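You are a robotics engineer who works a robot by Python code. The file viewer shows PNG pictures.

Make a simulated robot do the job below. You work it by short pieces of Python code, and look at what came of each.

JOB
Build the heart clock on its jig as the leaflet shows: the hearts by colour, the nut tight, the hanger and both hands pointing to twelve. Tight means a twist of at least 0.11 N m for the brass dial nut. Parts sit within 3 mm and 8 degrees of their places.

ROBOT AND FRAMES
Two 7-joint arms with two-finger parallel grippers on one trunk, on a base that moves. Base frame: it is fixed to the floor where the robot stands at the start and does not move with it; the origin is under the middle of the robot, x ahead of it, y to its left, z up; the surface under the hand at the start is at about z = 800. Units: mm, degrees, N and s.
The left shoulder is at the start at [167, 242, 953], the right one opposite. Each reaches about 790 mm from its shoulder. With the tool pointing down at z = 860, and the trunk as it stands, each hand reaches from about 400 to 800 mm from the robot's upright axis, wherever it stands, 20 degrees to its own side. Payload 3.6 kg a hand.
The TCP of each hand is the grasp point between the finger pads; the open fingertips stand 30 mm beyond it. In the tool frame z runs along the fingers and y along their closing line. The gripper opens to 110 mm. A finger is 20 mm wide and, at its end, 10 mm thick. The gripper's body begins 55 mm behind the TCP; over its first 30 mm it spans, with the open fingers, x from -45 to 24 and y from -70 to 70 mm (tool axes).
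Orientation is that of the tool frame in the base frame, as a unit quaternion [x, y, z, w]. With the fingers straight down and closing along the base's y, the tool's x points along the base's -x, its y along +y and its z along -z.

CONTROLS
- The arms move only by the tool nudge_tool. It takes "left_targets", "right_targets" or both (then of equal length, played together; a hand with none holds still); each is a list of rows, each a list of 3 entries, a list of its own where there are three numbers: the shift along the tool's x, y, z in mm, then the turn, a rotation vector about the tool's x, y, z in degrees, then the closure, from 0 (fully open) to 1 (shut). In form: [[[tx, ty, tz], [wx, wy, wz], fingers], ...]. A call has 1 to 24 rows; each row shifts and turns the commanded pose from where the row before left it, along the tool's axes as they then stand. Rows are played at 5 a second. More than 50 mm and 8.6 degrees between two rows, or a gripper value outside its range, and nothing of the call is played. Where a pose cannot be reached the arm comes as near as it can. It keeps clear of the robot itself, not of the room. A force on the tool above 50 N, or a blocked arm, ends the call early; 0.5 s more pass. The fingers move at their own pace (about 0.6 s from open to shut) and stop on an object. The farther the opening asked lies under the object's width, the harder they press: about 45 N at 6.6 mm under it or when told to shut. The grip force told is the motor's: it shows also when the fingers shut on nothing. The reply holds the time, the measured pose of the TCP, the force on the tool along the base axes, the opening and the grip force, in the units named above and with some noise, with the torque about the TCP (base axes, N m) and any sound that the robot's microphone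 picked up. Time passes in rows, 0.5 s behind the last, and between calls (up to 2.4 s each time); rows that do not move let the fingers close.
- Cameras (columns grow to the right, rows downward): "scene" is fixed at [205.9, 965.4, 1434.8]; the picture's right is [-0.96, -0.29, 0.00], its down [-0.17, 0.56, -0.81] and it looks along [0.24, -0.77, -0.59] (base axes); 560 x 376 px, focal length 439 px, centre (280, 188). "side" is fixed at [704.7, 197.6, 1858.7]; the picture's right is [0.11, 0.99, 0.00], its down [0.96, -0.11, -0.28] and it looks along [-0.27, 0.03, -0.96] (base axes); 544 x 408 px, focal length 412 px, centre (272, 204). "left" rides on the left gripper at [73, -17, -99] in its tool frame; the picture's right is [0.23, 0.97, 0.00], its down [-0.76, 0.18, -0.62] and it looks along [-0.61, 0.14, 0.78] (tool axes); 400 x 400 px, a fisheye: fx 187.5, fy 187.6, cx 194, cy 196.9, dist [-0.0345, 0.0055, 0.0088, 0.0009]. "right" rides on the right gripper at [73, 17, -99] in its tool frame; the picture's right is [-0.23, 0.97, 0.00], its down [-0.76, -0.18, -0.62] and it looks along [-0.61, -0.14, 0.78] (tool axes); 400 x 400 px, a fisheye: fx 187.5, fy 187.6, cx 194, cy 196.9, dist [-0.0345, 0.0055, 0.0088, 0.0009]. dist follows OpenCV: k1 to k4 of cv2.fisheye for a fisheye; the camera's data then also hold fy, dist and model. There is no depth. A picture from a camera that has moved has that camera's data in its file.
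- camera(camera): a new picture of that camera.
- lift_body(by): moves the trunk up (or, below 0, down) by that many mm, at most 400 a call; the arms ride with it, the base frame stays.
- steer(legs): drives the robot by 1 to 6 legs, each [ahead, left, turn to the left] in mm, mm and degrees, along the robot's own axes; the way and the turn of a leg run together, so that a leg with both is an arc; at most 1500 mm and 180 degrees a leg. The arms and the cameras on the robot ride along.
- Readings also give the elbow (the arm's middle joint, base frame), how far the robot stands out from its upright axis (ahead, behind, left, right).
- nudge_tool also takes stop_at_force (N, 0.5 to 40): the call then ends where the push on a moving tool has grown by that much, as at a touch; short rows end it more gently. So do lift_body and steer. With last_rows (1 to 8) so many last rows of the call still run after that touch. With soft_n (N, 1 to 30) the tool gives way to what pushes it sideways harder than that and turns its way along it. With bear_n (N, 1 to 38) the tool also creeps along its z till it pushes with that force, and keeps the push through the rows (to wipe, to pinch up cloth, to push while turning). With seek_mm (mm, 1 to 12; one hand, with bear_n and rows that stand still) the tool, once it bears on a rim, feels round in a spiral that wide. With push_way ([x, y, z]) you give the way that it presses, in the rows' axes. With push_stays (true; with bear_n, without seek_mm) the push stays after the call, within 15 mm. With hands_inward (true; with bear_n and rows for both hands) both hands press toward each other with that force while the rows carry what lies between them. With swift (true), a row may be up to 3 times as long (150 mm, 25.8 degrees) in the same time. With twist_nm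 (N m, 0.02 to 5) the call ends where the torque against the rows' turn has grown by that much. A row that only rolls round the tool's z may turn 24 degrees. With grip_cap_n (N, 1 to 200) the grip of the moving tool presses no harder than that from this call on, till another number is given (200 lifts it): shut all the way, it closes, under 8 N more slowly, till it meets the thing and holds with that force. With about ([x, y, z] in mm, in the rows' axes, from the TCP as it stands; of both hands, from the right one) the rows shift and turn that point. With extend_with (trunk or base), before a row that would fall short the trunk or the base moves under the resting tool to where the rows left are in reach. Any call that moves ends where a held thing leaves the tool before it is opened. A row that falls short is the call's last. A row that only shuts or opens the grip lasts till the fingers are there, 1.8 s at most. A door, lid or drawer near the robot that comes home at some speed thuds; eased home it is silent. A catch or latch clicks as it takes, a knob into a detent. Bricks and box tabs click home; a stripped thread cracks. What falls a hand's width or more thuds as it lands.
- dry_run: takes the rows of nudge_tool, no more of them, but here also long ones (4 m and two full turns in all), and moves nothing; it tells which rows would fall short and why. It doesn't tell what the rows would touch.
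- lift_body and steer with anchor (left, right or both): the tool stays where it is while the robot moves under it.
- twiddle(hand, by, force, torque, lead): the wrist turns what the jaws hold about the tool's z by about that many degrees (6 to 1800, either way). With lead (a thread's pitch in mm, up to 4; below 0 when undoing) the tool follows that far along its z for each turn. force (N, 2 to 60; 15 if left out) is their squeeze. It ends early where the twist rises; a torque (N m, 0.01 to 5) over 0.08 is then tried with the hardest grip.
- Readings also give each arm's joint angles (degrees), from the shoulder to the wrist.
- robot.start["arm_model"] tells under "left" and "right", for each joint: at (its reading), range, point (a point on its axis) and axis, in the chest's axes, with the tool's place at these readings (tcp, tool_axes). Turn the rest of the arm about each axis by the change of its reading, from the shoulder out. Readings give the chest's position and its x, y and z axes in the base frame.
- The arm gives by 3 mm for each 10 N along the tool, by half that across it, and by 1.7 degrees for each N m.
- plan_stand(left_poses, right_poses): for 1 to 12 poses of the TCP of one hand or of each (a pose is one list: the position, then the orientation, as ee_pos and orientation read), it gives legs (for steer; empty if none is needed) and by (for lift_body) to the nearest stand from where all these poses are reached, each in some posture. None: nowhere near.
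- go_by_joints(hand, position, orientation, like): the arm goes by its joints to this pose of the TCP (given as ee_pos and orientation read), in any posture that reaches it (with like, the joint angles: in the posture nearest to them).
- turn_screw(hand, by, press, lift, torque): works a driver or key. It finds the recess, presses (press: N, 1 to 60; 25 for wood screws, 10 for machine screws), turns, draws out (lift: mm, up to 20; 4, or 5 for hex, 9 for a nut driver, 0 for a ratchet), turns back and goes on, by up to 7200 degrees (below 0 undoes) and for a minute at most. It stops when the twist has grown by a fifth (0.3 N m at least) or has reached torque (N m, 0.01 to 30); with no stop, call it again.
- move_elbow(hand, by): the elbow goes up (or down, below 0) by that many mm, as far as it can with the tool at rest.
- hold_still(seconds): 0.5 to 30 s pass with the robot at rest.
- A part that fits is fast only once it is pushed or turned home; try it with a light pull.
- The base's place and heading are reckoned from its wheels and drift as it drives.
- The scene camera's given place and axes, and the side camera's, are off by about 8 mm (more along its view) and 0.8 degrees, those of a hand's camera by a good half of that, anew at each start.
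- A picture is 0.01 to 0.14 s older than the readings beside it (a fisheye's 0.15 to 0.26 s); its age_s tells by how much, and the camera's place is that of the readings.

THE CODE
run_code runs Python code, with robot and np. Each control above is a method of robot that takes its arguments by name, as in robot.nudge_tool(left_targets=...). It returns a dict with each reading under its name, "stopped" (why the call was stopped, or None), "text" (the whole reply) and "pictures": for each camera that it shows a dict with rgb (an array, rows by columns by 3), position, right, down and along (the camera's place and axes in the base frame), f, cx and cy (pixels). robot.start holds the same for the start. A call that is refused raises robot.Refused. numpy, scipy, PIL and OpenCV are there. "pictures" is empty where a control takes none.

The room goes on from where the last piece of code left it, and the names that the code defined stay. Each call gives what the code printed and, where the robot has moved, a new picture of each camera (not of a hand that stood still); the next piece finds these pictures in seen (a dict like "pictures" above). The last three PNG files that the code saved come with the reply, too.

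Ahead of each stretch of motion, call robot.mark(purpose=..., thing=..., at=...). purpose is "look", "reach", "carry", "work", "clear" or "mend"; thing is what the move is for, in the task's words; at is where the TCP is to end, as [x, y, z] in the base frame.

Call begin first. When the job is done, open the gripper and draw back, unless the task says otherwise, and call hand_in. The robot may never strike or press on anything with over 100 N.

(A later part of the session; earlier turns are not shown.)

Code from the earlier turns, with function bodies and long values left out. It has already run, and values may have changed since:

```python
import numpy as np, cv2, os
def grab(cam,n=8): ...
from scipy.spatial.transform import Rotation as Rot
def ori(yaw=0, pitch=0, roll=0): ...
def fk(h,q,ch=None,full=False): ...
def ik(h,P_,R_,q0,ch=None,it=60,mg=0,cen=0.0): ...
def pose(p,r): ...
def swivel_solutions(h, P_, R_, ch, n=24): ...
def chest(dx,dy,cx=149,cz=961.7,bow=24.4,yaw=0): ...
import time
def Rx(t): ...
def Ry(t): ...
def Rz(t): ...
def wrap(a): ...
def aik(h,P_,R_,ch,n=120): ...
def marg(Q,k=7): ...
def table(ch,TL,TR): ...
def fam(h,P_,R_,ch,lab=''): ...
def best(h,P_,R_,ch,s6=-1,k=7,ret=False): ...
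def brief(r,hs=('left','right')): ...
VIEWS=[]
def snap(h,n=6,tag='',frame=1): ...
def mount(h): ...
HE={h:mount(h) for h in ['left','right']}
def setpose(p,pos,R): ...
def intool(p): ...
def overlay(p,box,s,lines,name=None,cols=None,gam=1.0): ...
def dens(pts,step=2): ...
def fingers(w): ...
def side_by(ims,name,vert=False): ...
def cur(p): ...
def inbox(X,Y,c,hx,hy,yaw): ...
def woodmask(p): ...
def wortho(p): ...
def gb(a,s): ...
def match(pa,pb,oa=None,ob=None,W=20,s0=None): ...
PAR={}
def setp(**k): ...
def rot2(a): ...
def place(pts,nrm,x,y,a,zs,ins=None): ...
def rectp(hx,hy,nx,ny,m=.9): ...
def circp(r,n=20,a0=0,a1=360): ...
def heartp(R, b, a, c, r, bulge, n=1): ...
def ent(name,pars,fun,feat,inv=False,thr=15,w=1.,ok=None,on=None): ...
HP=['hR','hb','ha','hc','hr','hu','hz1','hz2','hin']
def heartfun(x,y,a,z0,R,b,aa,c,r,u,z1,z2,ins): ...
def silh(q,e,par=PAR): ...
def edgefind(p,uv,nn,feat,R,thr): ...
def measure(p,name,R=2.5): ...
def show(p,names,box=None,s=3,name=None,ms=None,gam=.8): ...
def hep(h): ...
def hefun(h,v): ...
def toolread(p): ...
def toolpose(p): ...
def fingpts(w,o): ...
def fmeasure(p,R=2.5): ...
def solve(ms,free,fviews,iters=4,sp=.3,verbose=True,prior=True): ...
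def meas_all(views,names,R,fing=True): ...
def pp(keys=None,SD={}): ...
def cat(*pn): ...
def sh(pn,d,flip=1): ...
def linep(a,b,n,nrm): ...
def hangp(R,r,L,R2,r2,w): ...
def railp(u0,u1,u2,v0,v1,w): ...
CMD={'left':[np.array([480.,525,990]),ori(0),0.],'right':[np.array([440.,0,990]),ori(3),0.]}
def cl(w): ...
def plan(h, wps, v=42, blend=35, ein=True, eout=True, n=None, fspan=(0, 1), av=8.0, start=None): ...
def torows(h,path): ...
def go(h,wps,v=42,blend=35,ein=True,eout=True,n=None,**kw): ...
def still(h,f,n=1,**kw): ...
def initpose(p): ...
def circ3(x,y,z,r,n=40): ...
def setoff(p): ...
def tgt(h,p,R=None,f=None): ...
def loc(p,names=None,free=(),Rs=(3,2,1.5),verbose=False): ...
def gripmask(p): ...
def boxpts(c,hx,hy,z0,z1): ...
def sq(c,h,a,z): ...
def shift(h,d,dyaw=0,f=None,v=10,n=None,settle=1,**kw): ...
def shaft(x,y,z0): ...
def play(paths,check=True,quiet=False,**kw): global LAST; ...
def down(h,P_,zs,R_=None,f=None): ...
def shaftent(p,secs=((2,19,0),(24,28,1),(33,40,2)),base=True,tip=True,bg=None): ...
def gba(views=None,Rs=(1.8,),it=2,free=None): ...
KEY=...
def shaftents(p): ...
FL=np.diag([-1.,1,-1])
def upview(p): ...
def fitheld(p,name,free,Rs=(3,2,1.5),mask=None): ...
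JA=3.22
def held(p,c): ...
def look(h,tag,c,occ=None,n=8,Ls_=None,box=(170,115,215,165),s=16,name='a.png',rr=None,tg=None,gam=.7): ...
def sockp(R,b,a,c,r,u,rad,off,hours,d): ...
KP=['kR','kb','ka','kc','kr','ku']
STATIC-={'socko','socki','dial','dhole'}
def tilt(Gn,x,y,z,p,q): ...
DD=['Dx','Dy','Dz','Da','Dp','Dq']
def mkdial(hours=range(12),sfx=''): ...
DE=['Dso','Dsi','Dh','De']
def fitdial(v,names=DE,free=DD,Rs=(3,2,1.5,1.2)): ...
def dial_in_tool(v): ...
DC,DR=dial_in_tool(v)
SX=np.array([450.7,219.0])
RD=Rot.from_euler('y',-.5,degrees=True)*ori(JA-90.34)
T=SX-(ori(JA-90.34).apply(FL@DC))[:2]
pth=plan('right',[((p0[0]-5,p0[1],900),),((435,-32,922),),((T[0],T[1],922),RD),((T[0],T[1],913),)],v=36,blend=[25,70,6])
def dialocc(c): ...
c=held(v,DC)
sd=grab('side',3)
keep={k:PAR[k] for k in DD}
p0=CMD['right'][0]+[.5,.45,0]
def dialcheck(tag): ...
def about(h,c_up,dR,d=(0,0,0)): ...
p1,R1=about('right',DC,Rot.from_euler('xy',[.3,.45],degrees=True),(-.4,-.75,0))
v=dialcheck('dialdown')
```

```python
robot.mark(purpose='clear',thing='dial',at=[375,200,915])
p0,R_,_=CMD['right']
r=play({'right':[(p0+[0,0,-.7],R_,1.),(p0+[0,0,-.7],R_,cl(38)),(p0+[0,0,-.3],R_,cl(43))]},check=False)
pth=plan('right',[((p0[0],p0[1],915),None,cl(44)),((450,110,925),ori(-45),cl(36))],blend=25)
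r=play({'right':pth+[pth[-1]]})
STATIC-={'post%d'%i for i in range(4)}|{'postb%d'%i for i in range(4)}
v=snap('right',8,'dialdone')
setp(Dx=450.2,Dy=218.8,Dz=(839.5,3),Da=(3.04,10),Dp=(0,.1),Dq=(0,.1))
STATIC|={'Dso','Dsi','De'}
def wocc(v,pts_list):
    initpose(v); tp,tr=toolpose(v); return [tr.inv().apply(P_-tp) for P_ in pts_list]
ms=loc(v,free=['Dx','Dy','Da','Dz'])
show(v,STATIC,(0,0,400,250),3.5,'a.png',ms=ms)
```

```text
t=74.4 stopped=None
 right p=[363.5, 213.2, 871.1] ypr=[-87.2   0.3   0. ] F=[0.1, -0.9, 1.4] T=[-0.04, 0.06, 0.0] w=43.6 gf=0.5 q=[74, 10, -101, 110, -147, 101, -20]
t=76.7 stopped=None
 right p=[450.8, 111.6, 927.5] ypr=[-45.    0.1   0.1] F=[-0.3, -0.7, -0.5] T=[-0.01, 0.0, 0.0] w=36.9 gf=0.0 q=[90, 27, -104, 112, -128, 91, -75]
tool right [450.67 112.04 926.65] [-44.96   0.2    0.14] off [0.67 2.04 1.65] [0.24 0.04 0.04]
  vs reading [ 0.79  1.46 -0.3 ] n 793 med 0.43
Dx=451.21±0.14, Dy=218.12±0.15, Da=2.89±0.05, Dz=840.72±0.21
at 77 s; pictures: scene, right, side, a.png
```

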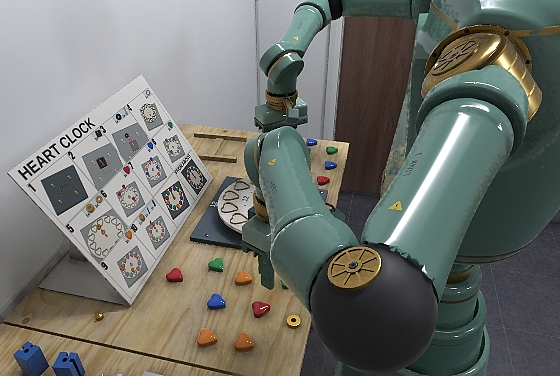

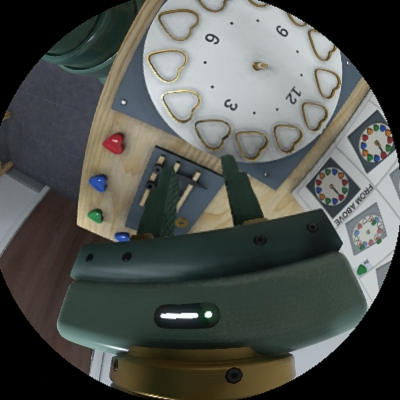

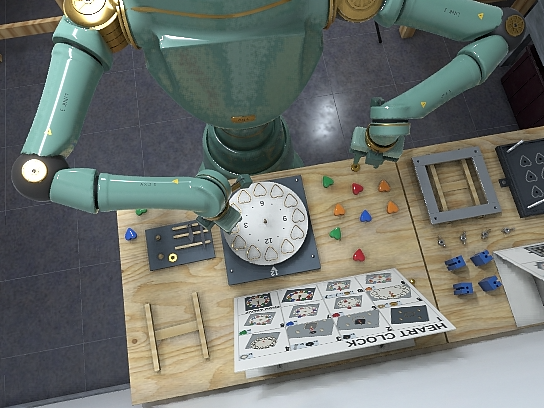

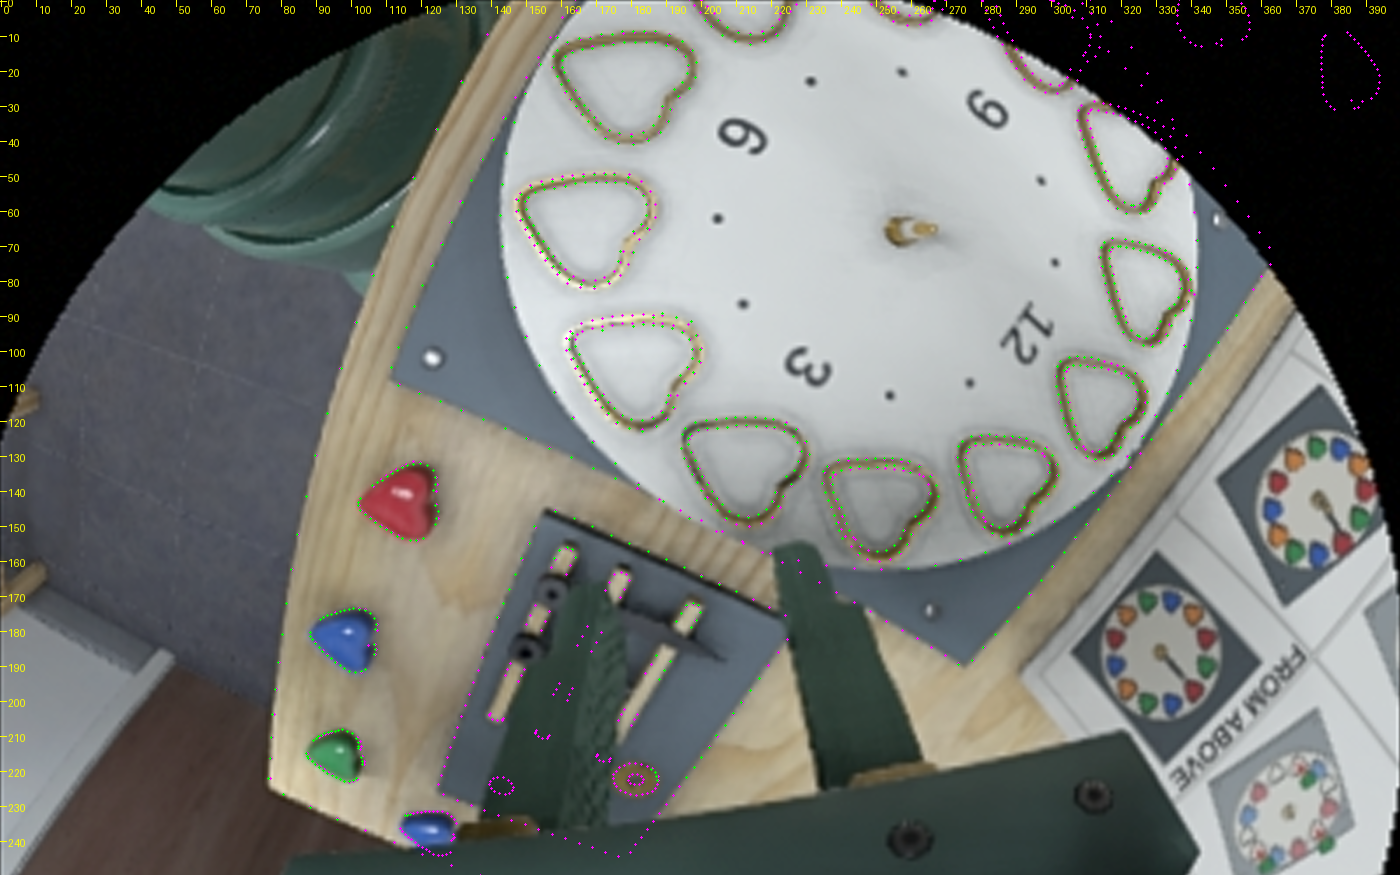

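```python
CMD['right'][0]+=[.2,1.0,1.0]
B=np.array([PAR['Bx'],PAR['By']]); YB=-62
robot.mark(purpose='reach',thing='brass washer',at=[B[0],B[1],837])
pth=plan('right',[((B[0],B[1],905),ori(YB),cl(29)),((B[0],B[1],852),)],blend=35)
r=play({'right':pth+[pth[-1]]})
v=snap('right',8,'brwhover'); ms=loc(v)
# refine the whole calibration with the turned views
byt={x['tag']:x for x in VIEWS}
for x in VIEWS[:10]: x['ents']=[e for e in x['ents']]
byt['dialhover']['ents']=[e for e in byt['dialhover']['ents']]+['dhole']
for t in ('dialtouch','dialgrip','diallift','dialabove','dialpin','dialdown','hangbush','hangdown','rubdown','rubpin','hanggrip','movin2'): byt[t]['off']=True
for t in ('rubdone',): byt[t]['ents']=[e for e in byt[t]['ents'] if not e.startswith('shaft')]
setp(dr=(110,.1),srad=(86,.3))
t0=time.time(); SD=gba(Rs=(1.8,1.5)); print(time.time()-t0)
pp(KEY+['Bx','By','Bz','Br','Bi','Dx','Dy','Dz','Da','dz','dr','srad','soff','sht','sw','nx','ny','nr','nh']+KP+HP,SD)
for p in VIEWS:
    if p['cam'] in HE and 'pose' in p and not p.get('off'): a,b=toolpose(p); print(p['id'],p['tag'],p['cam'],a.round(2),(a-p['tr'][0]).round(2),(b*p['tr'][1].inv()).as_rotvec(degrees=True).round(2))
setoff(v); show(v,['brw'],(160,125,240,195),12,'a.png',ms=v['ms'])
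```

```text
t=78.7 stopped=None
 right p=[508.7, -29.4, 853.2] ypr=[-62.   0.   0.] F=[0.0, -0.7, 0.4] T=[0.0, -0.01, -0.03] w=29.8 gf=0.0 q=[82, 44, -105, 99, -128, 80, -81]
tool right [508.67 -30.57 853.66] [-6.189e+01  1.000e-02  1.000e-02] off [ 0.46 -0.98  1.66] [ 0.01 -0.    0.11]
  vs reading [-0.08 -0.35  0.25] n 309 med 0.53
cost 1720 n 15483 medres 0.11
cost 1664 n 15439 medres 0.11
37.9460711479187
zt=799.43±0.24, jx=459.86±0.15, jy=219.36±0.10, ja=3.19±0.03, jhx=129.84±0.09, jhy=119.90±0.08, jz=810.19±0.25, fx=449.91±0.14, fy=218.74±0.10, fz=816.28±0.26, pa=62.02±0.04, pz=831.19±0.24, mh=27.66±0.11, mz=14.97±0.98, tz=805.99±0.25, rz=814.40±0.24, Hz=816.42±0.30, fy0=0.65±0.06, lt0=-1.67±0.14, lt1=-0.72±0.09, lt2=3.61±0.21, lr0_=0.44±0.03, lr1_=0.20±0.04, lr2_=0.21±0.03, rt0=1.89±0.14, rt1=-1.77±0.08, rt2=-2.75±0.22, rr0_=0.42±0.02, rr1_=0.52±0.03, rr2_=0.11±0.03, Bx=508.09±0.17, By=-29.78±0.16, Bz=807.70±0.26, Br=10.97±0.06, Bi=3.90±0.10, Dx=451.37±0.22, Dy=218.21±0.18, Dz=839.60±0.36, Da=2.90±0.06, dz=821.33±0.36, dr=109.96±0.09, srad=85.94±0.10, soff=0.14±0.14, sht=2.63±0.18, sw=1.06±0.04, nx=317.76±0.35, ny=486.21±0.34, nr=13.01±0.25, nh=6.70±1.24, kR=9.89±0.10, kb=6.88±0.11, ka=5.00±0.01, kc=14.83±0.37, kr=5.03±0.27, ku=0.81±0.10, hR=8.38±0.09, hb=6.61±0.09, ha=5.00±0.01, hc=14.12±0.28, hr=3.51±0.22, hu=0.72±0.08, hz1=8.93±0.18, hz2=9.86±0.26, hin=0.65±0.27
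0 S0 left [ 335.38  479.72 1117.38] [-0.31 -0.98  0.05] [-0.05  0.02 -0.06]
1 S0 right [ 410.08   27.54 1126.15] [-0.67 -0.73  0.36] [ 0.02 -0.02 -0.11]
2 S1 left [ 391.84  675.5  1387.84] [ 0.09  0.49 -0.01] [ 0.04 -0.02  0.03]
3 S1 right [ 443.16  223.94 1412.59] [0.31 0.74 0.07] [ 0.14 -0.06  0.08]
4 hov left [480.85 524.54 989.92] [ 0.18 -0.52  0.49] [-0.04 -0.01 -0.13]
5 hov right [4.4024e+02 6.0000e-02 9.8997e+02] [ 0.57 -0.39 -0.35] [ 0.01 -0.06  0.02]
8 movhover left [534.89 524.95 872.  ] [0.38 0.27 0.19] [-0.01 -0.02  0.04]
9 hanghover right [461.59  -8.92 879.8 ] [-0.03 -0.13 -0.46] [-0.08  0.02 -0.05]
10 movgrip left [536.87 525.35 838.65] [-0.65 -0.83 -0.17] [-0.05 -0.01  0.04]
13 movabove3 left [450.76 217.82 864.6 ] [-0.09 -0.04 -0.3 ] [ 0.02 -0.02  0.02]
15 movnear2 left [450.79 219.56 857.14] [ 0.32 -0.18  0.12] [-0.    0.02 -0.07]
18 movdone left [450.25 217.42 903.33] [-1.18  0.57  0.  ] [ 0.05  0.03 -0.02]
19 hangnear right [460.63  -9.68 853.09] [-0.19 -0.28 -0.93] [-0.07 -0.01  0.01]
20 nutwait left [347.32 486.71 936.26] [ 0.06 -0.03 -0.63] [0.01 0.01 0.08]
21 hangtouch right [460.24  -8.81 845.94] [ 0.69 -0.93 -0.06] [-0.09 -0.02 -0.02]
23 hangway right [472.89 171.23 907.94] [-0.52  0.8   0.37] [-0.02  0.02 -0.04]
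24 hangpin right [475.29 220.   891.42] [ 0.62 -0.18 -0.29] [-0.04  0.   -0.02]
27 rubhover right [501.22 -59.56 859.48] [-0.25 -0.22 -0.39] [ 0.05 -0.02 -0.01]
28 rubgrip right [502.42 -58.95 845.6 ] [-0.19  0.35  0.22] [ 0.06 -0.01 -0.02]
29 rubabove right [448.67 218.45 902.31] [-0.15 -0.35  0.86] [-0.04  0.03 -0.01]
32 rubdown2 right [451.15 219.51 859.28] [ 0.18 -0.5   0.28] [ 0.05  0.02 -0.02]
33 rubdone right [483.43 172.   919.79] [-0.44  0.08  0.73] [ 0.05  0.   -0.01]
34 dialhover right [602.61 -39.87 868.69] [-0.38  0.84  0.13] [ 0.03  0.07 -0.  ]
41 dialdone right [450.71 111.77 926.43] [ 0.82  1.19 -0.53] [ 0.08 -0.04  0.05]
42 brwhover right [508.61 -30.93 853.58] [-0.14 -0.72  0.16] [-0.01  0.03  0.05]
tool right [508.61 -30.93 853.58] [-6.189e+01 -1.000e-02 -1.000e-02] off [ 0.4  -1.34  1.58] [-0.01 -0.    0.11]
at 79 s; pictures: scene, right, side, a.png
```

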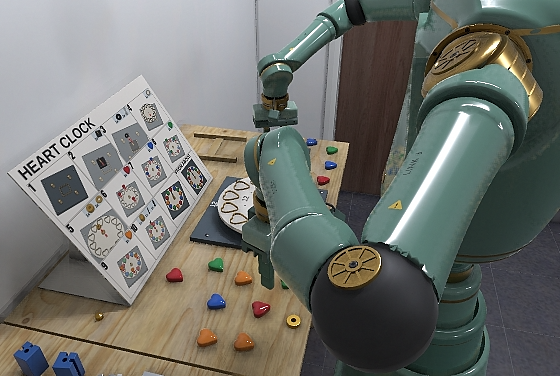

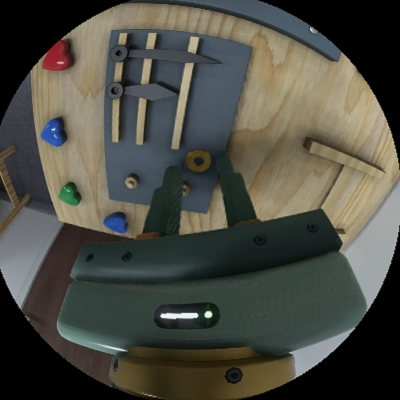

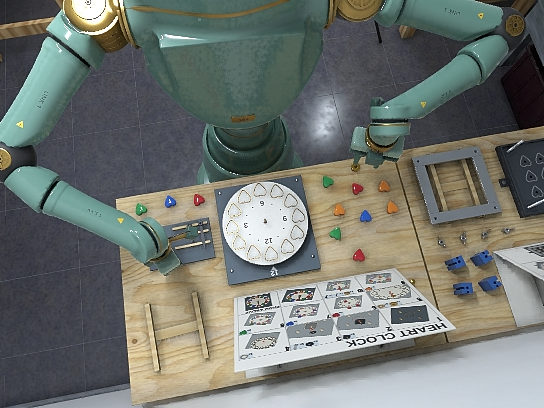

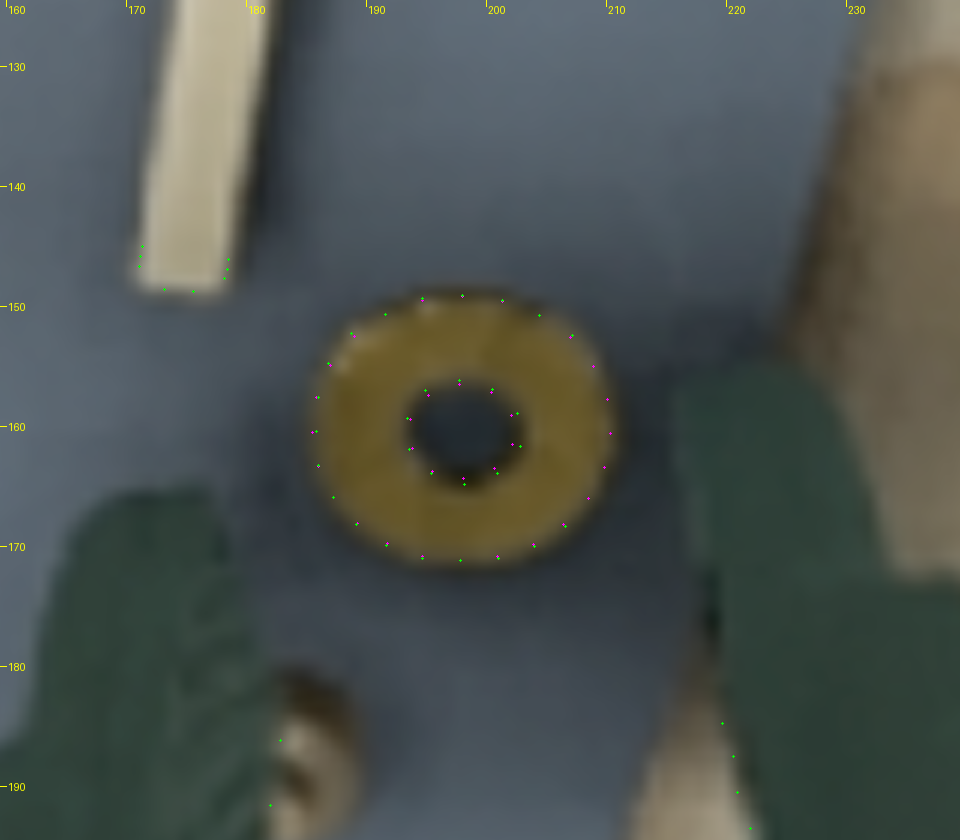

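```python
p0=CMD['right'][0]+[-.3,.7,0]
r=play({'right':down('right',p0,[847.5,843,839.5,837.5,836.2,835.1,834,833],None,cl(28))},stop_at_force=2)
v=snap('right',6,'brwtouch'); loc(v,free=['Bx','By']); print(toolpose(v)[0][:2]-[PAR['Bx'],PAR['By']])
if r['stopped'] and abs(toolpose(v)[0][2]-837.4)<1.2:
    p0,R_,_=CMD['right']
    r=play({'right':[(p0+[0,0,-.4],R_,cl(24)),(p0+[0,0,-.4],R_,1.),(p0+[0,0,-.4],R_,1.)]},check=False,grip_cap_n=14)
    vg=snap('right',8,'brwgrip'); loc(vg,free=['Bx','By']); show(vg,['brw'],(160,135,240,205),12,'a.png',ms=vg['ms'])
```

```text
t=80.6 stopped=stopped in row 7 (right hand): the force on the tool changed by as much as was asked; the commanded pose now lies on the row's line, as far along as the tool got
 right p=[509.6, -31.4, 837.0] ypr=[-62.   0.   0.] F=[-0.7, -0.5, 1.0] T=[-0.01, -0.01, 0.01] w=27.4 gf=0.0 q=[80, 43, -105, 97, -128, 78, -81]
tool right [508.71 -31.24 837.84] [-6.19e+01  2.00e-02 -4.00e-02] off [ 0.8  -2.35  0.84] [-0.    0.05  0.1 ]
  vs reading [-0.16 -0.15  0.78] n 284 med 0.55
Bx=508.08±0.20, By=-29.55±0.18
[ 0.62709674 -1.69319171]
t=82.0 stopped=None
 right p=[508.0, -30.9, 838.0] ypr=[-62.   0.   0.] F=[0.2, 0.4, 1.4] T=[0.0, 0.01, 0.04] w=19.7 gf=12.6 q=[80, 43, -105, 98, -129, 78, -80]
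tool right [508.82 -30.93 838.07] [-6.194e+01  6.000e-02 -2.000e-02] off [ 0.91 -2.04  1.47] [0.05 0.05 0.06]
  vs reading [ 1.07  0.3  -0.35] n 269 med 1.07
Bx=508.32±0.27, By=-29.75±0.21
at 82 s; pictures: scene, right, side, a.png
```

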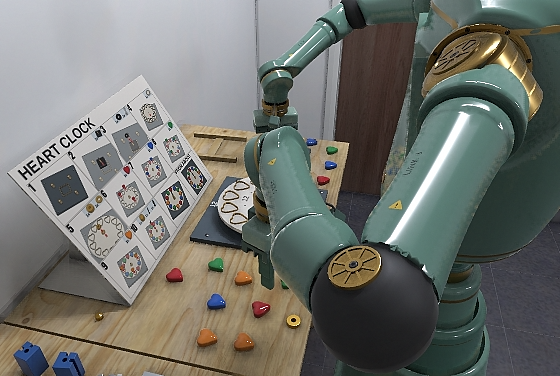

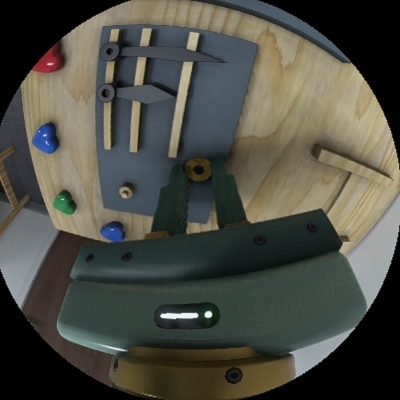

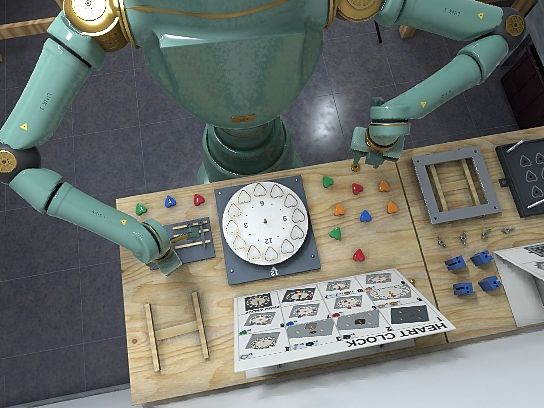

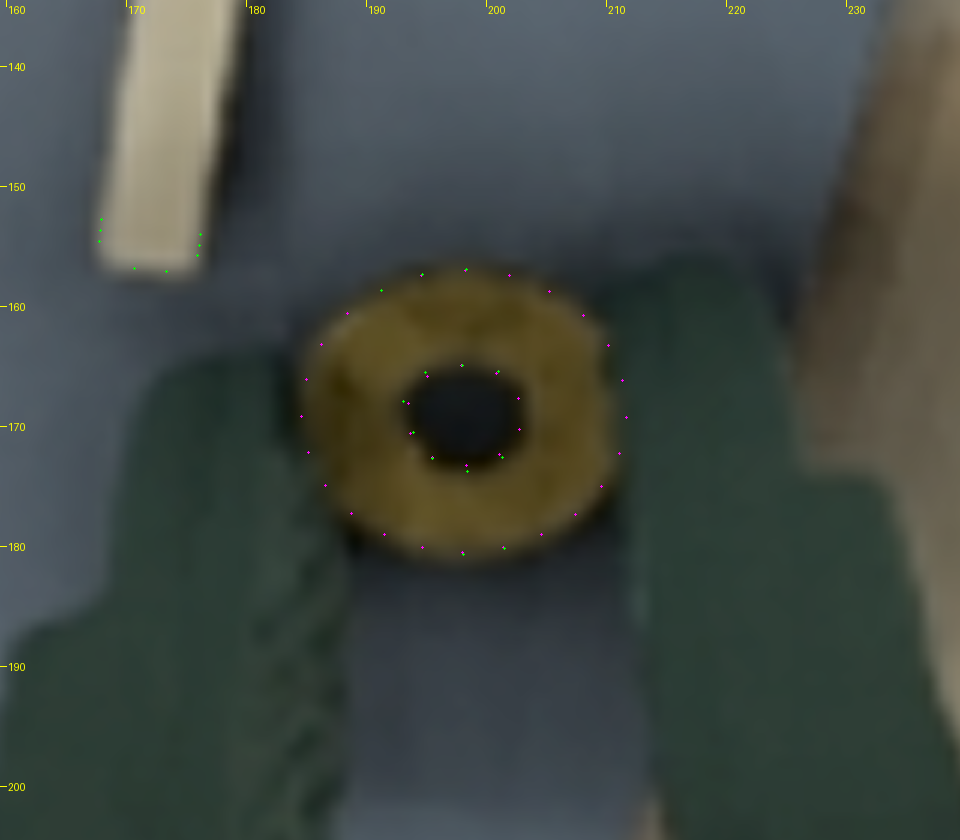

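```python
CMD['right'][0]+=[.5,-1.2,1.0]; STATIC-={'brw'}; vg['off']=True; v['off']=True
robot.mark(purpose='carry',thing='brass washer',at=[451,218.5,871.5])
p0=CMD['right'][0]
pth=plan('right',[((p0[0],p0[1],908),),((462,178,908),)],blend=35)
r=play({'right':pth+[pth[-1]]})
OCC=[circ3(1,0,30.5,12)]
v=snap('right',8,'brwway'); v['occ']=OCC; loc(v,free=['Dx','Dy','Da'])
setp(Kx=-1.2,Ky=0,Kz=(-30.3,.3),Kr=(10.97,.1),Ki=(4.2,.5))
ent('heldbrw',['Kx','Ky','Kz','Kr','Ki'],lambda x,y,z,r,i:place(*cat(circp(r,12,-50,50),circp(r,12,130,230),sh(circp(i,12),0,-1)),x,y,0,[z]),[0,0,-1],thr=20)
q,m=fitheld(v,'heldbrw',['Kx','Ky','Ki'],Rs=(2,1.5))
BC=np.array([PAR['Kx'],PAR['Ky'],PAR['Kz']])
side_by([show(q,['heldbrw'],(175,145,225,195),12,ms=m),show(v,STATIC,(0,0,400,250),2.4,ms=v['ms'])],'a.png')
```

```text
t=84.2 stopped=None
 right p=[461.1, 178.5, 907.3] ypr=[-62.   -0.1  -0.1] F=[0.7, -0.7, 0.2] T=[-0.01, 0.03, 0.0] w=19.7 gf=12.3 q=[85, 15, -102, 100, -131, 93, -58]
tool right [461.29 177.85 906.62] [-61.93  -0.1   -0.1 ] off [-0.71 -0.15 -1.38] [-0.14  0.04  0.07]
  vs reading [ 0.02 -0.38 -0.29] n 740 med 0.44
Dx=451.16±0.14, Dy=218.32±0.21, Da=2.83±0.05
Kx=-1.47±0.11, Ky=0.08±0.14, Ki=4.42±0.13
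at 84 s; pictures: scene, right, side, a.png
```

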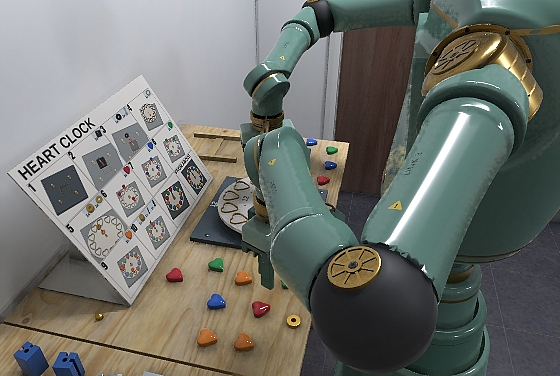

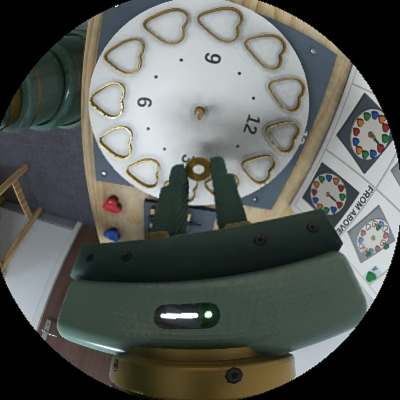

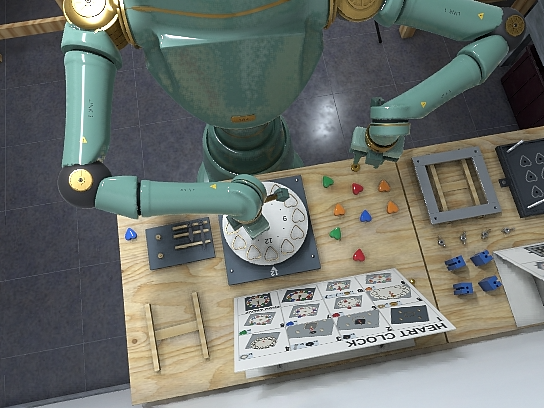

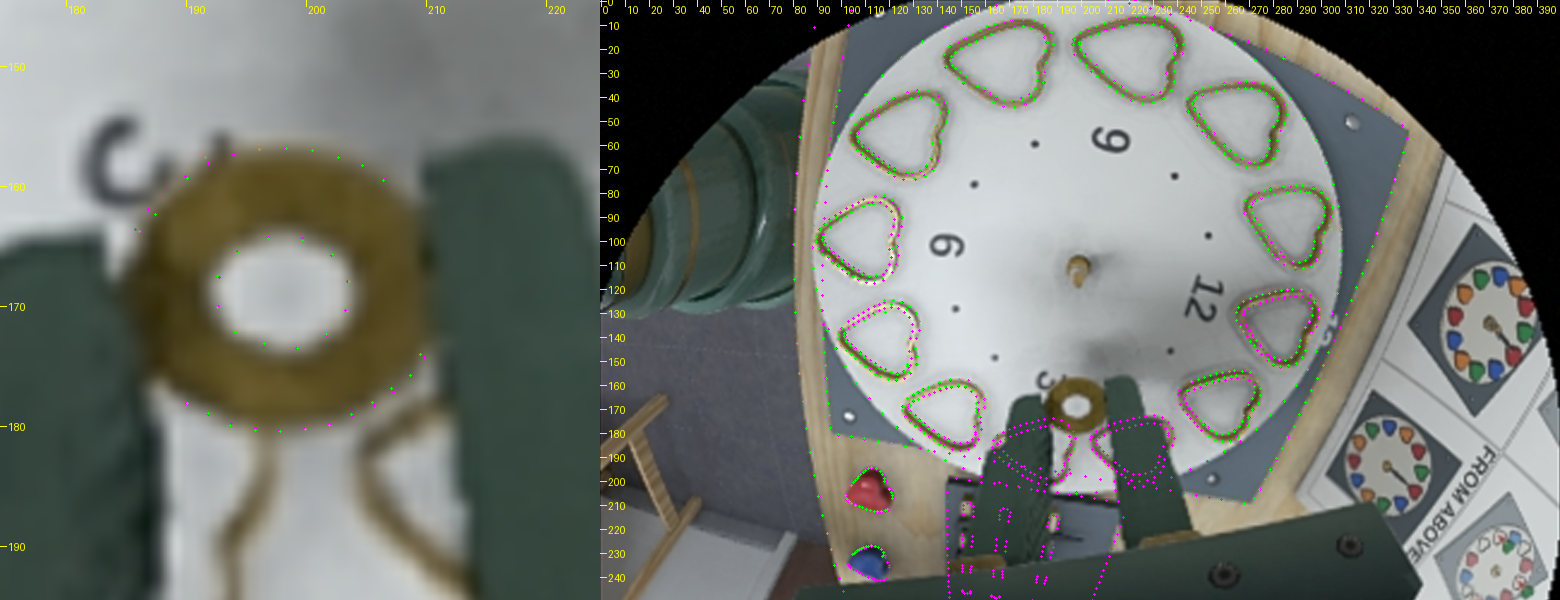

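```python
setp(sx=(451,3),sy=(218.4,3),sr=(3.9,.3),sr3=(1.7,.3))
ent('bush',['sx','sy','sr','Dz'],lambda x,y,r,z:place(*circp(r,20),x,y,0,[z,z+8.3]),[.2,0,-1.2],thr=30)
vv=[v,byt['dialdone']]
for R in (2,1.3):
    ms=meas_all(vv,['bush'],R,False); SD=solve(ms,['sx','sy','sr'],[],3)
pp(['sx','sy','sr'],SD)
def SHL(): return [circ3(PAR['sx'],PAR['sy'],z,r) for z,r in [(839.6,3.9),(848,3.9),(856,2.8),(867.3,1.6)]]
side_by([overlay(cur(v),(185,98,215,128),22,SHL()),show(v,['bush'],(185,98,215,128),22,ms=ms),overlay(cur(vv[1]),(247,52,275,80),22,SHL())],'a.png')
```

```text
cost 7 n 35 medres 0.15
cost 6 n 34 medres 0.12
sx=451.09±0.13, sy=218.51±0.15, sr=4.30±0.09
at 84 s; pictures: a.png
```

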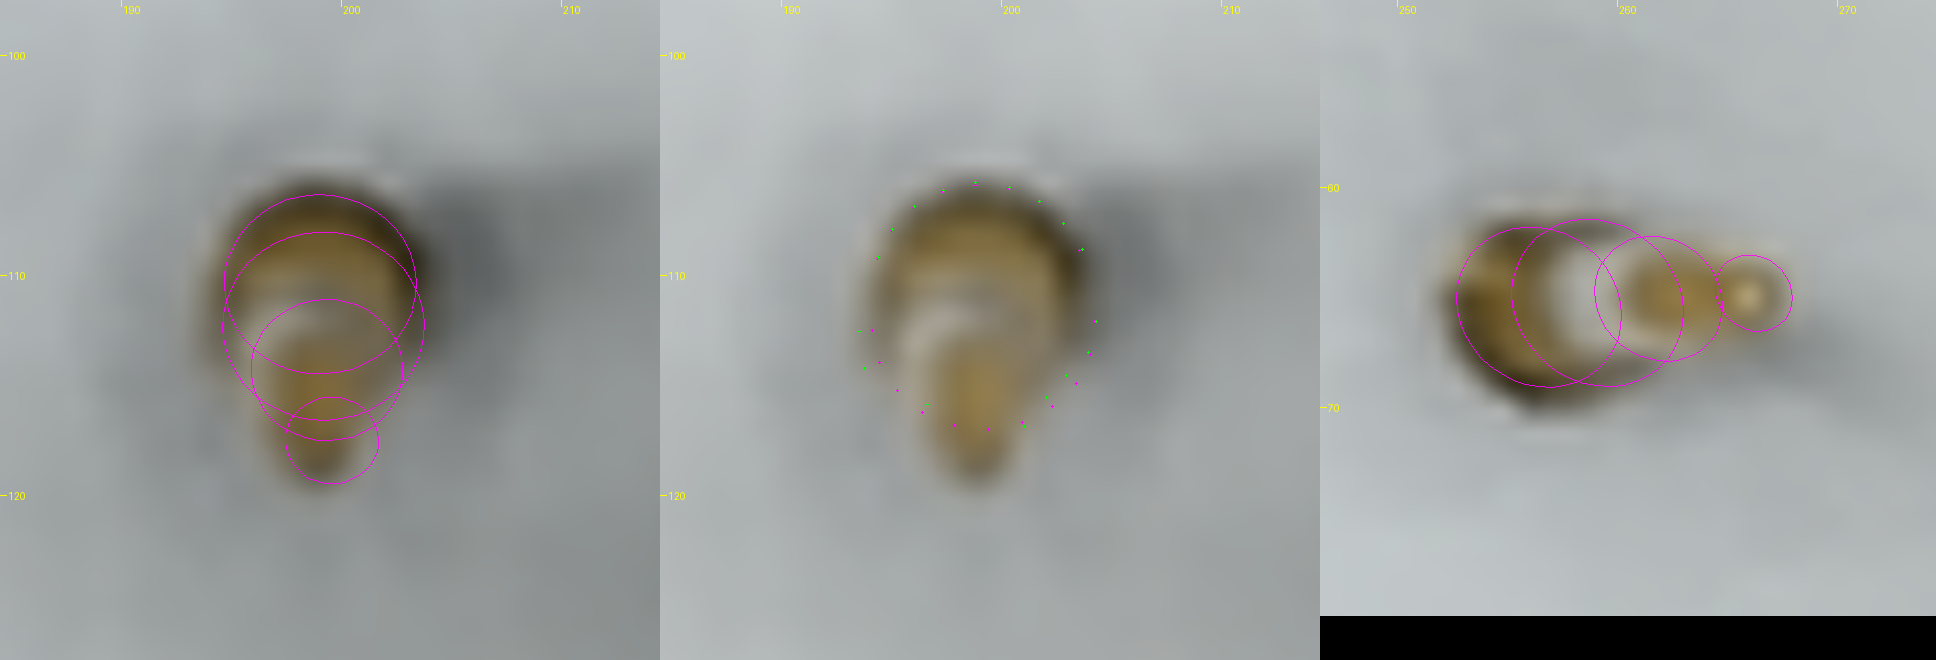

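```python
SX=np.array([450.7,218.35]); PAR['sx'],PAR['sy']=SX; Ls=SHL()
T=SX-rot2(YB)@BC[:2]; print(T)
pth=plan('right',[((T[0]+.2,T[1]-.2,907),),((T[0]+.2,T[1]-.2,892),)],v=16,blend=5)
r=play({'right':pth+[pth[-1]]})
v,w=look('right','brwpin',BC,OCC,rr=[4.45,11],box=(175,145,225,195),s=14)
```

```text
[451.32027613 217.01283448]
t=85.7 stopped=None
 right p=[448.7, 216.7, 890.7] ypr=[-62.    0.   -0.2] F=[-0.2, -0.2, -0.3] T=[-0.03, -0.01, 0.01] w=19.7 gf=12.1 q=[83, 8, -102, 95, -132, 92, -56]
tool right [449.56 217.37 891.94] [-6.197e+01  4.000e-02 -8.000e-02] off [-1.96  0.56 -0.06] [-0.    0.09  0.03]
  vs reading [0.04 1.08 1.48] n 663 med 0.56
held [448.89 218.71 861.65] err [-1.81  0.36]
at 86 s; pictures: scene, right, side, a.png
```

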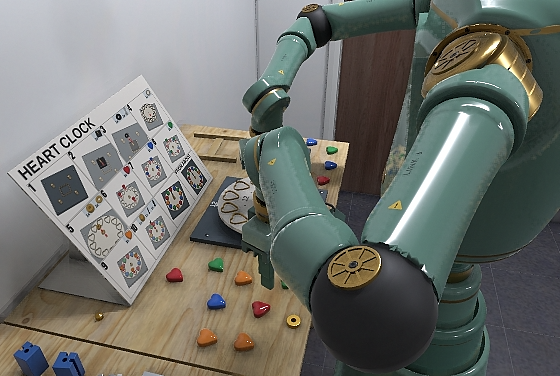

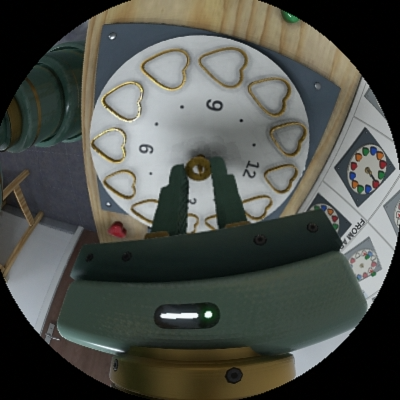

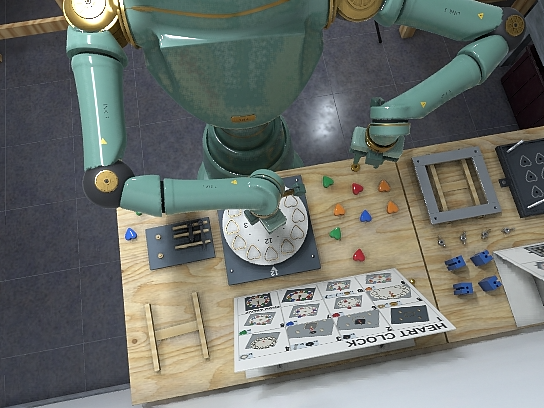

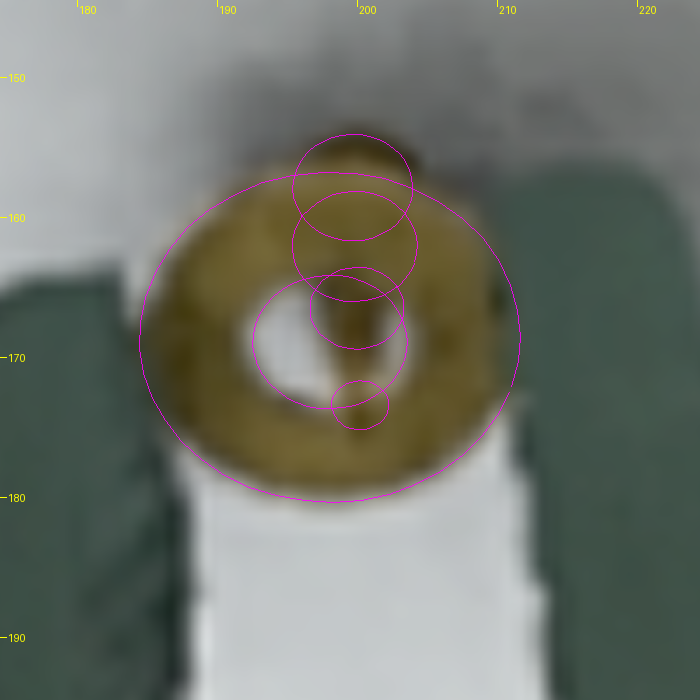

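```python
p0=CMD['right'][0]+[1.2,-.2,0]
r=play({'right':down('right',p0,[891,888,885,882.5,882.5])})
v,w=look('right','brwbush',BC,OCC,rr=[4.45,11],box=(175,145,225,195),s=14)
```

```text
t=86.9 stopped=None
 right p=[451.3, 215.4, 881.4] ypr=[-62.    0.   -0.2] F=[0.5, 0.0, 0.1] T=[0.03, -0.02, -0.03] w=19.7 gf=13.0 q=[82, 8, -103, 94, -132, 91, -56]
tool right [452.76 216.3  881.77] [-6.197e+01  4.000e-02 -3.000e-02] off [ 0.04 -0.31 -0.73] [0.02 0.05 0.03]
  vs reading [1.19 0.09 0.36] n 658 med 0.53
held [452.12 217.65 851.47] err [ 1.42 -0.7 ]
at 87 s; pictures: scene, right, side, a.png
```

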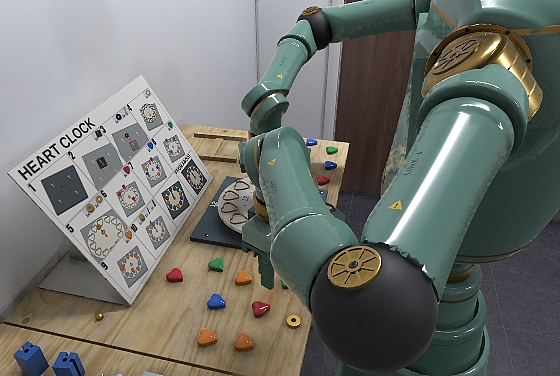

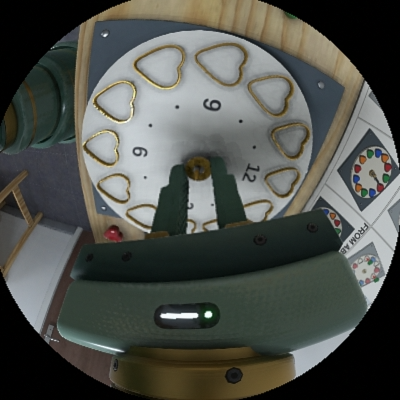

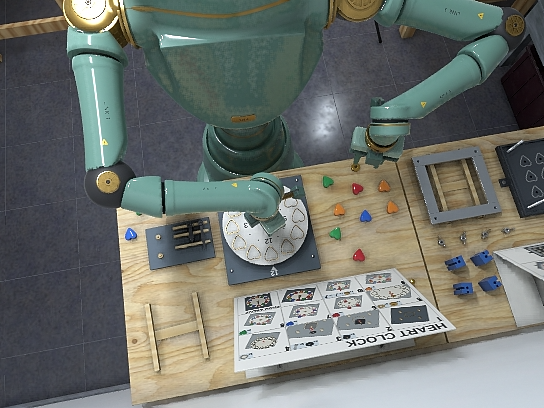

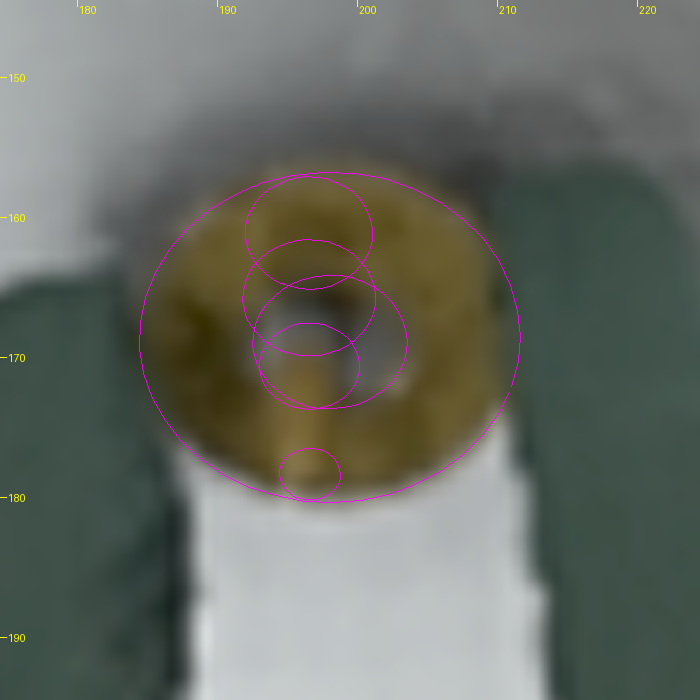

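```python
p0=CMD['right'][0]+[-1.15,.5,0]
r=play({'right':down('right',p0,[882.2,882,882])})
v,w=look('right','brwbush2',BC,OCC,rr=[4.45,11],box=(175,145,225,195),s=14)
```

```text
t=87.6 stopped=None
 right p=[450.2, 216.9, 880.7] ypr=[-62.    0.   -0.2] F=[-0.4, 0.6, -0.3] T=[0.0, 0.02, -0.03] w=19.7 gf=12.4 q=[82, 8, -103, 94, -132, 91, -56]
tool right [451.17 217.08 880.73] [-6.199e+01  4.000e-02 -1.000e-02] off [-0.4  -0.03 -1.27] [0.03 0.03 0.01]
  vs reading [ 0.74  0.76 -0.17] n 654 med 0.59
held [450.53 218.43 850.43] err [-0.17  0.08]
at 88 s; pictures: scene, side, a.png
```

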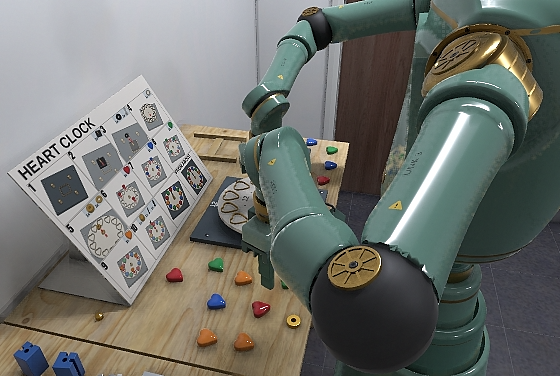

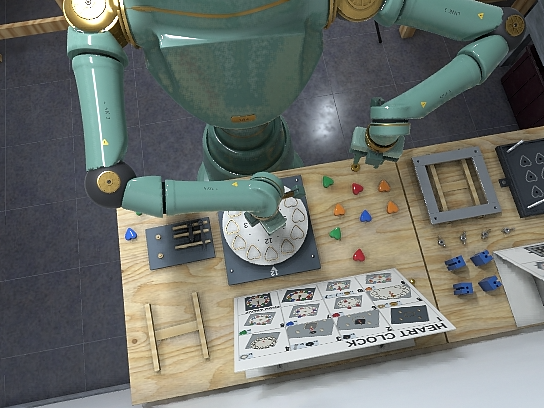

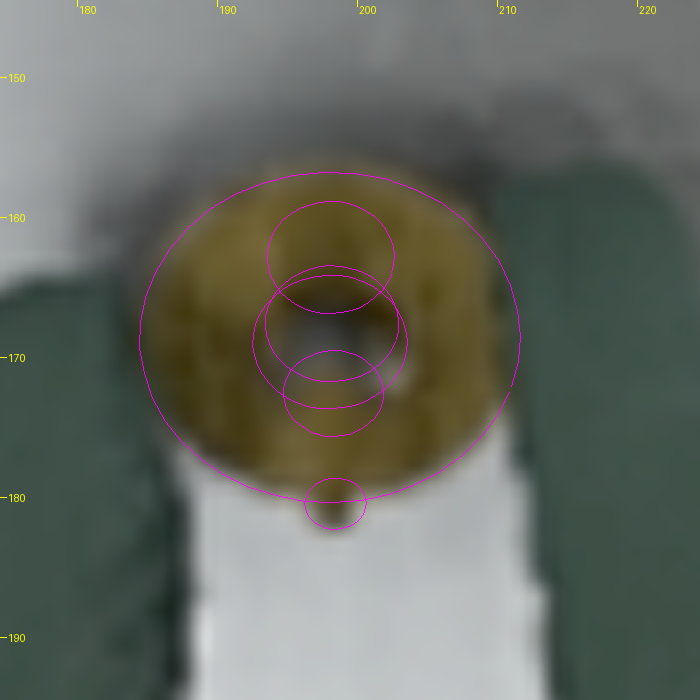

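```python
p0=CMD['right'][0]
r=play({'right':down('right',p0,[880.5,879,877,875,873.5,872.3,871.2,870.1,869])},stop_at_force=3)
v,w=look('right','brwdown',BC,OCC,rr=[4.45,11],box=(175,145,225,200),s=14)
```

```text
t=90.0 stopped=stopped in row 9 (right hand): the force on the tool changed by as much as was asked; the commanded pose now lies on the row's line, as far along as the tool got
 right p=[451.8, 217.1, 869.8] ypr=[-62.    0.   -0.2] F=[0.0, -0.5, 1.3] T=[-0.02, -0.01, -0.01] w=19.8 gf=12.5 q=[81, 8, -104, 92, -133, 90, -56]
tool right [450.7  217.01 870.74] [-61.98   0.     0.  ] off [-0.87 -0.11  0.94] [ 0.01 -0.    0.02]
  vs reading [0.46 0.77 0.76] n 642 med 0.62
held [450.08 218.35 840.44] err [-0.62 -0.  ]
at 90 s; pictures: scene, right, side, a.png
```

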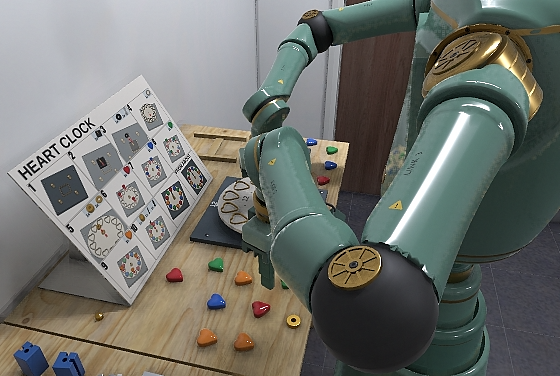

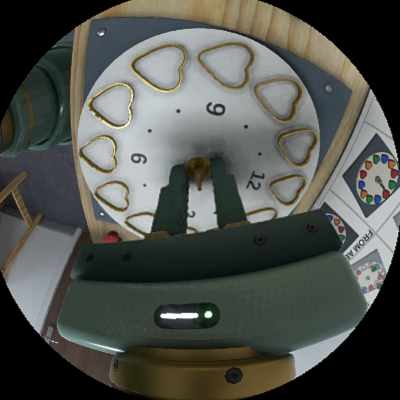

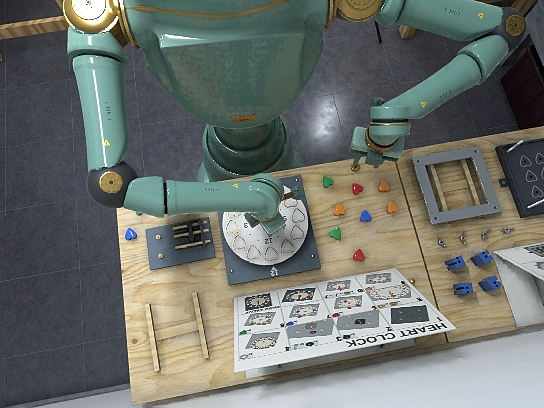

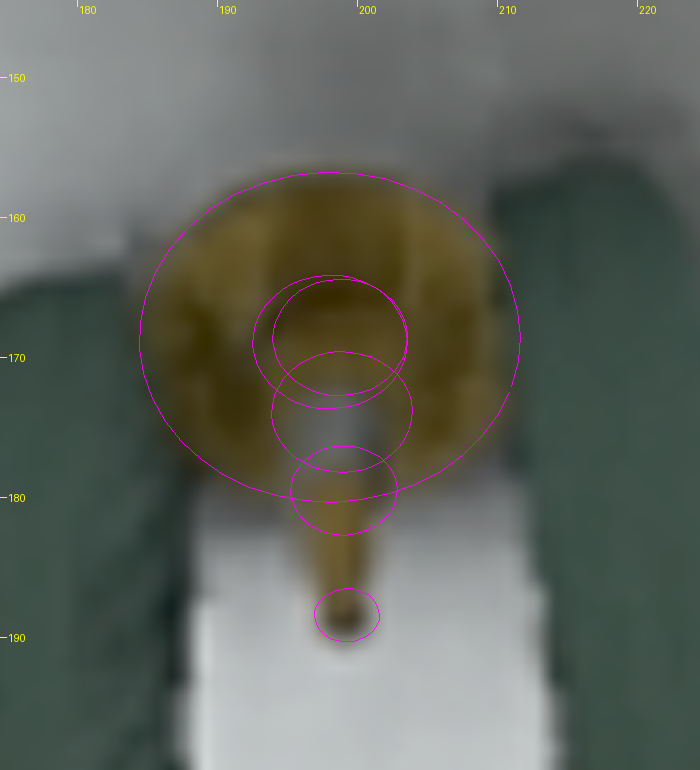

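```python
robot.mark(purpose='clear',thing='brass washer',at=[372,10,930])
p0,R_,_=CMD['right']
r=play({'right':[(p0+[0,0,.2],R_,cl(22)),(p0+[0,0,.4],R_,cl(29))]},check=False,quiet=True)
CMD['left'][0]+=[.8,.2,.4]
robot.mark(purpose='reach',thing='brass dial nut',at=[PAR['nx'],PAR['ny'],850])
pr_=plan('right',[((p0[0],p0[1],920),None,cl(32)),((372,10,925),ori(-66),cl(42))],blend=22)
pl=plan('left',[((PAR['nx'],PAR['ny'],895),ori(0),cl(36)),((PAR['nx'],PAR['ny'],850),)],blend=20,n=len(pr_))
r=play({'right':pr_+[pr_[-1]],'left':pl+[pl[-1]]})
vr=snap('right',8,'rwait'); loc(vr)
v=snap('left',8,'nuthover'); loc(v,free=['nx','ny','nr','nh'])
show(v,['nut'],(160,120,240,195),12,'a.png',ms=v['ms'])
```

```text
t=93.0 stopped=None
 right p=[370.6, 10.1, 927.6] ypr=[-65.8  -0.3   0.3] F=[-0.7, -0.9, 0.0] T=[-0.02, -0.02, 0.01] w=41.8 gf=0.1 q=[88, 50, -108, 135, -139, 92, -53]
 left p=[318.1, 485.1, 851.6] ypr=[ 0.1 -0.2 -0.1] F=[0.1, 0.2, 0.6] T=[0.01, -0.03, 0.01] w=36.1 gf=0.1 q=[40, 73, -76, 136, 75, -88, 93]
tool right [371.     9.9  927.06] [-65.66  -0.43   0.3 ] off [-1.   -0.1   2.06] [-0.27 -0.45  0.34]
  vs reading [1.02 0.25 0.09] n 465 med 0.92
tool left [318.95 485.13 851.69] [ 0.2  -0.23 -0.1 ] off [ 1.19 -1.09  1.69] [-0.1  -0.23  0.2 ]
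  vs reading [-0.17  0.18  0.11] n 70 med 0.39
nx=318.89±0.97, ny=486.71±0.99, nr=13.15±0.91, nh=8.48±2.83
at 93 s; pictures: scene, right, left, side, a.png
```

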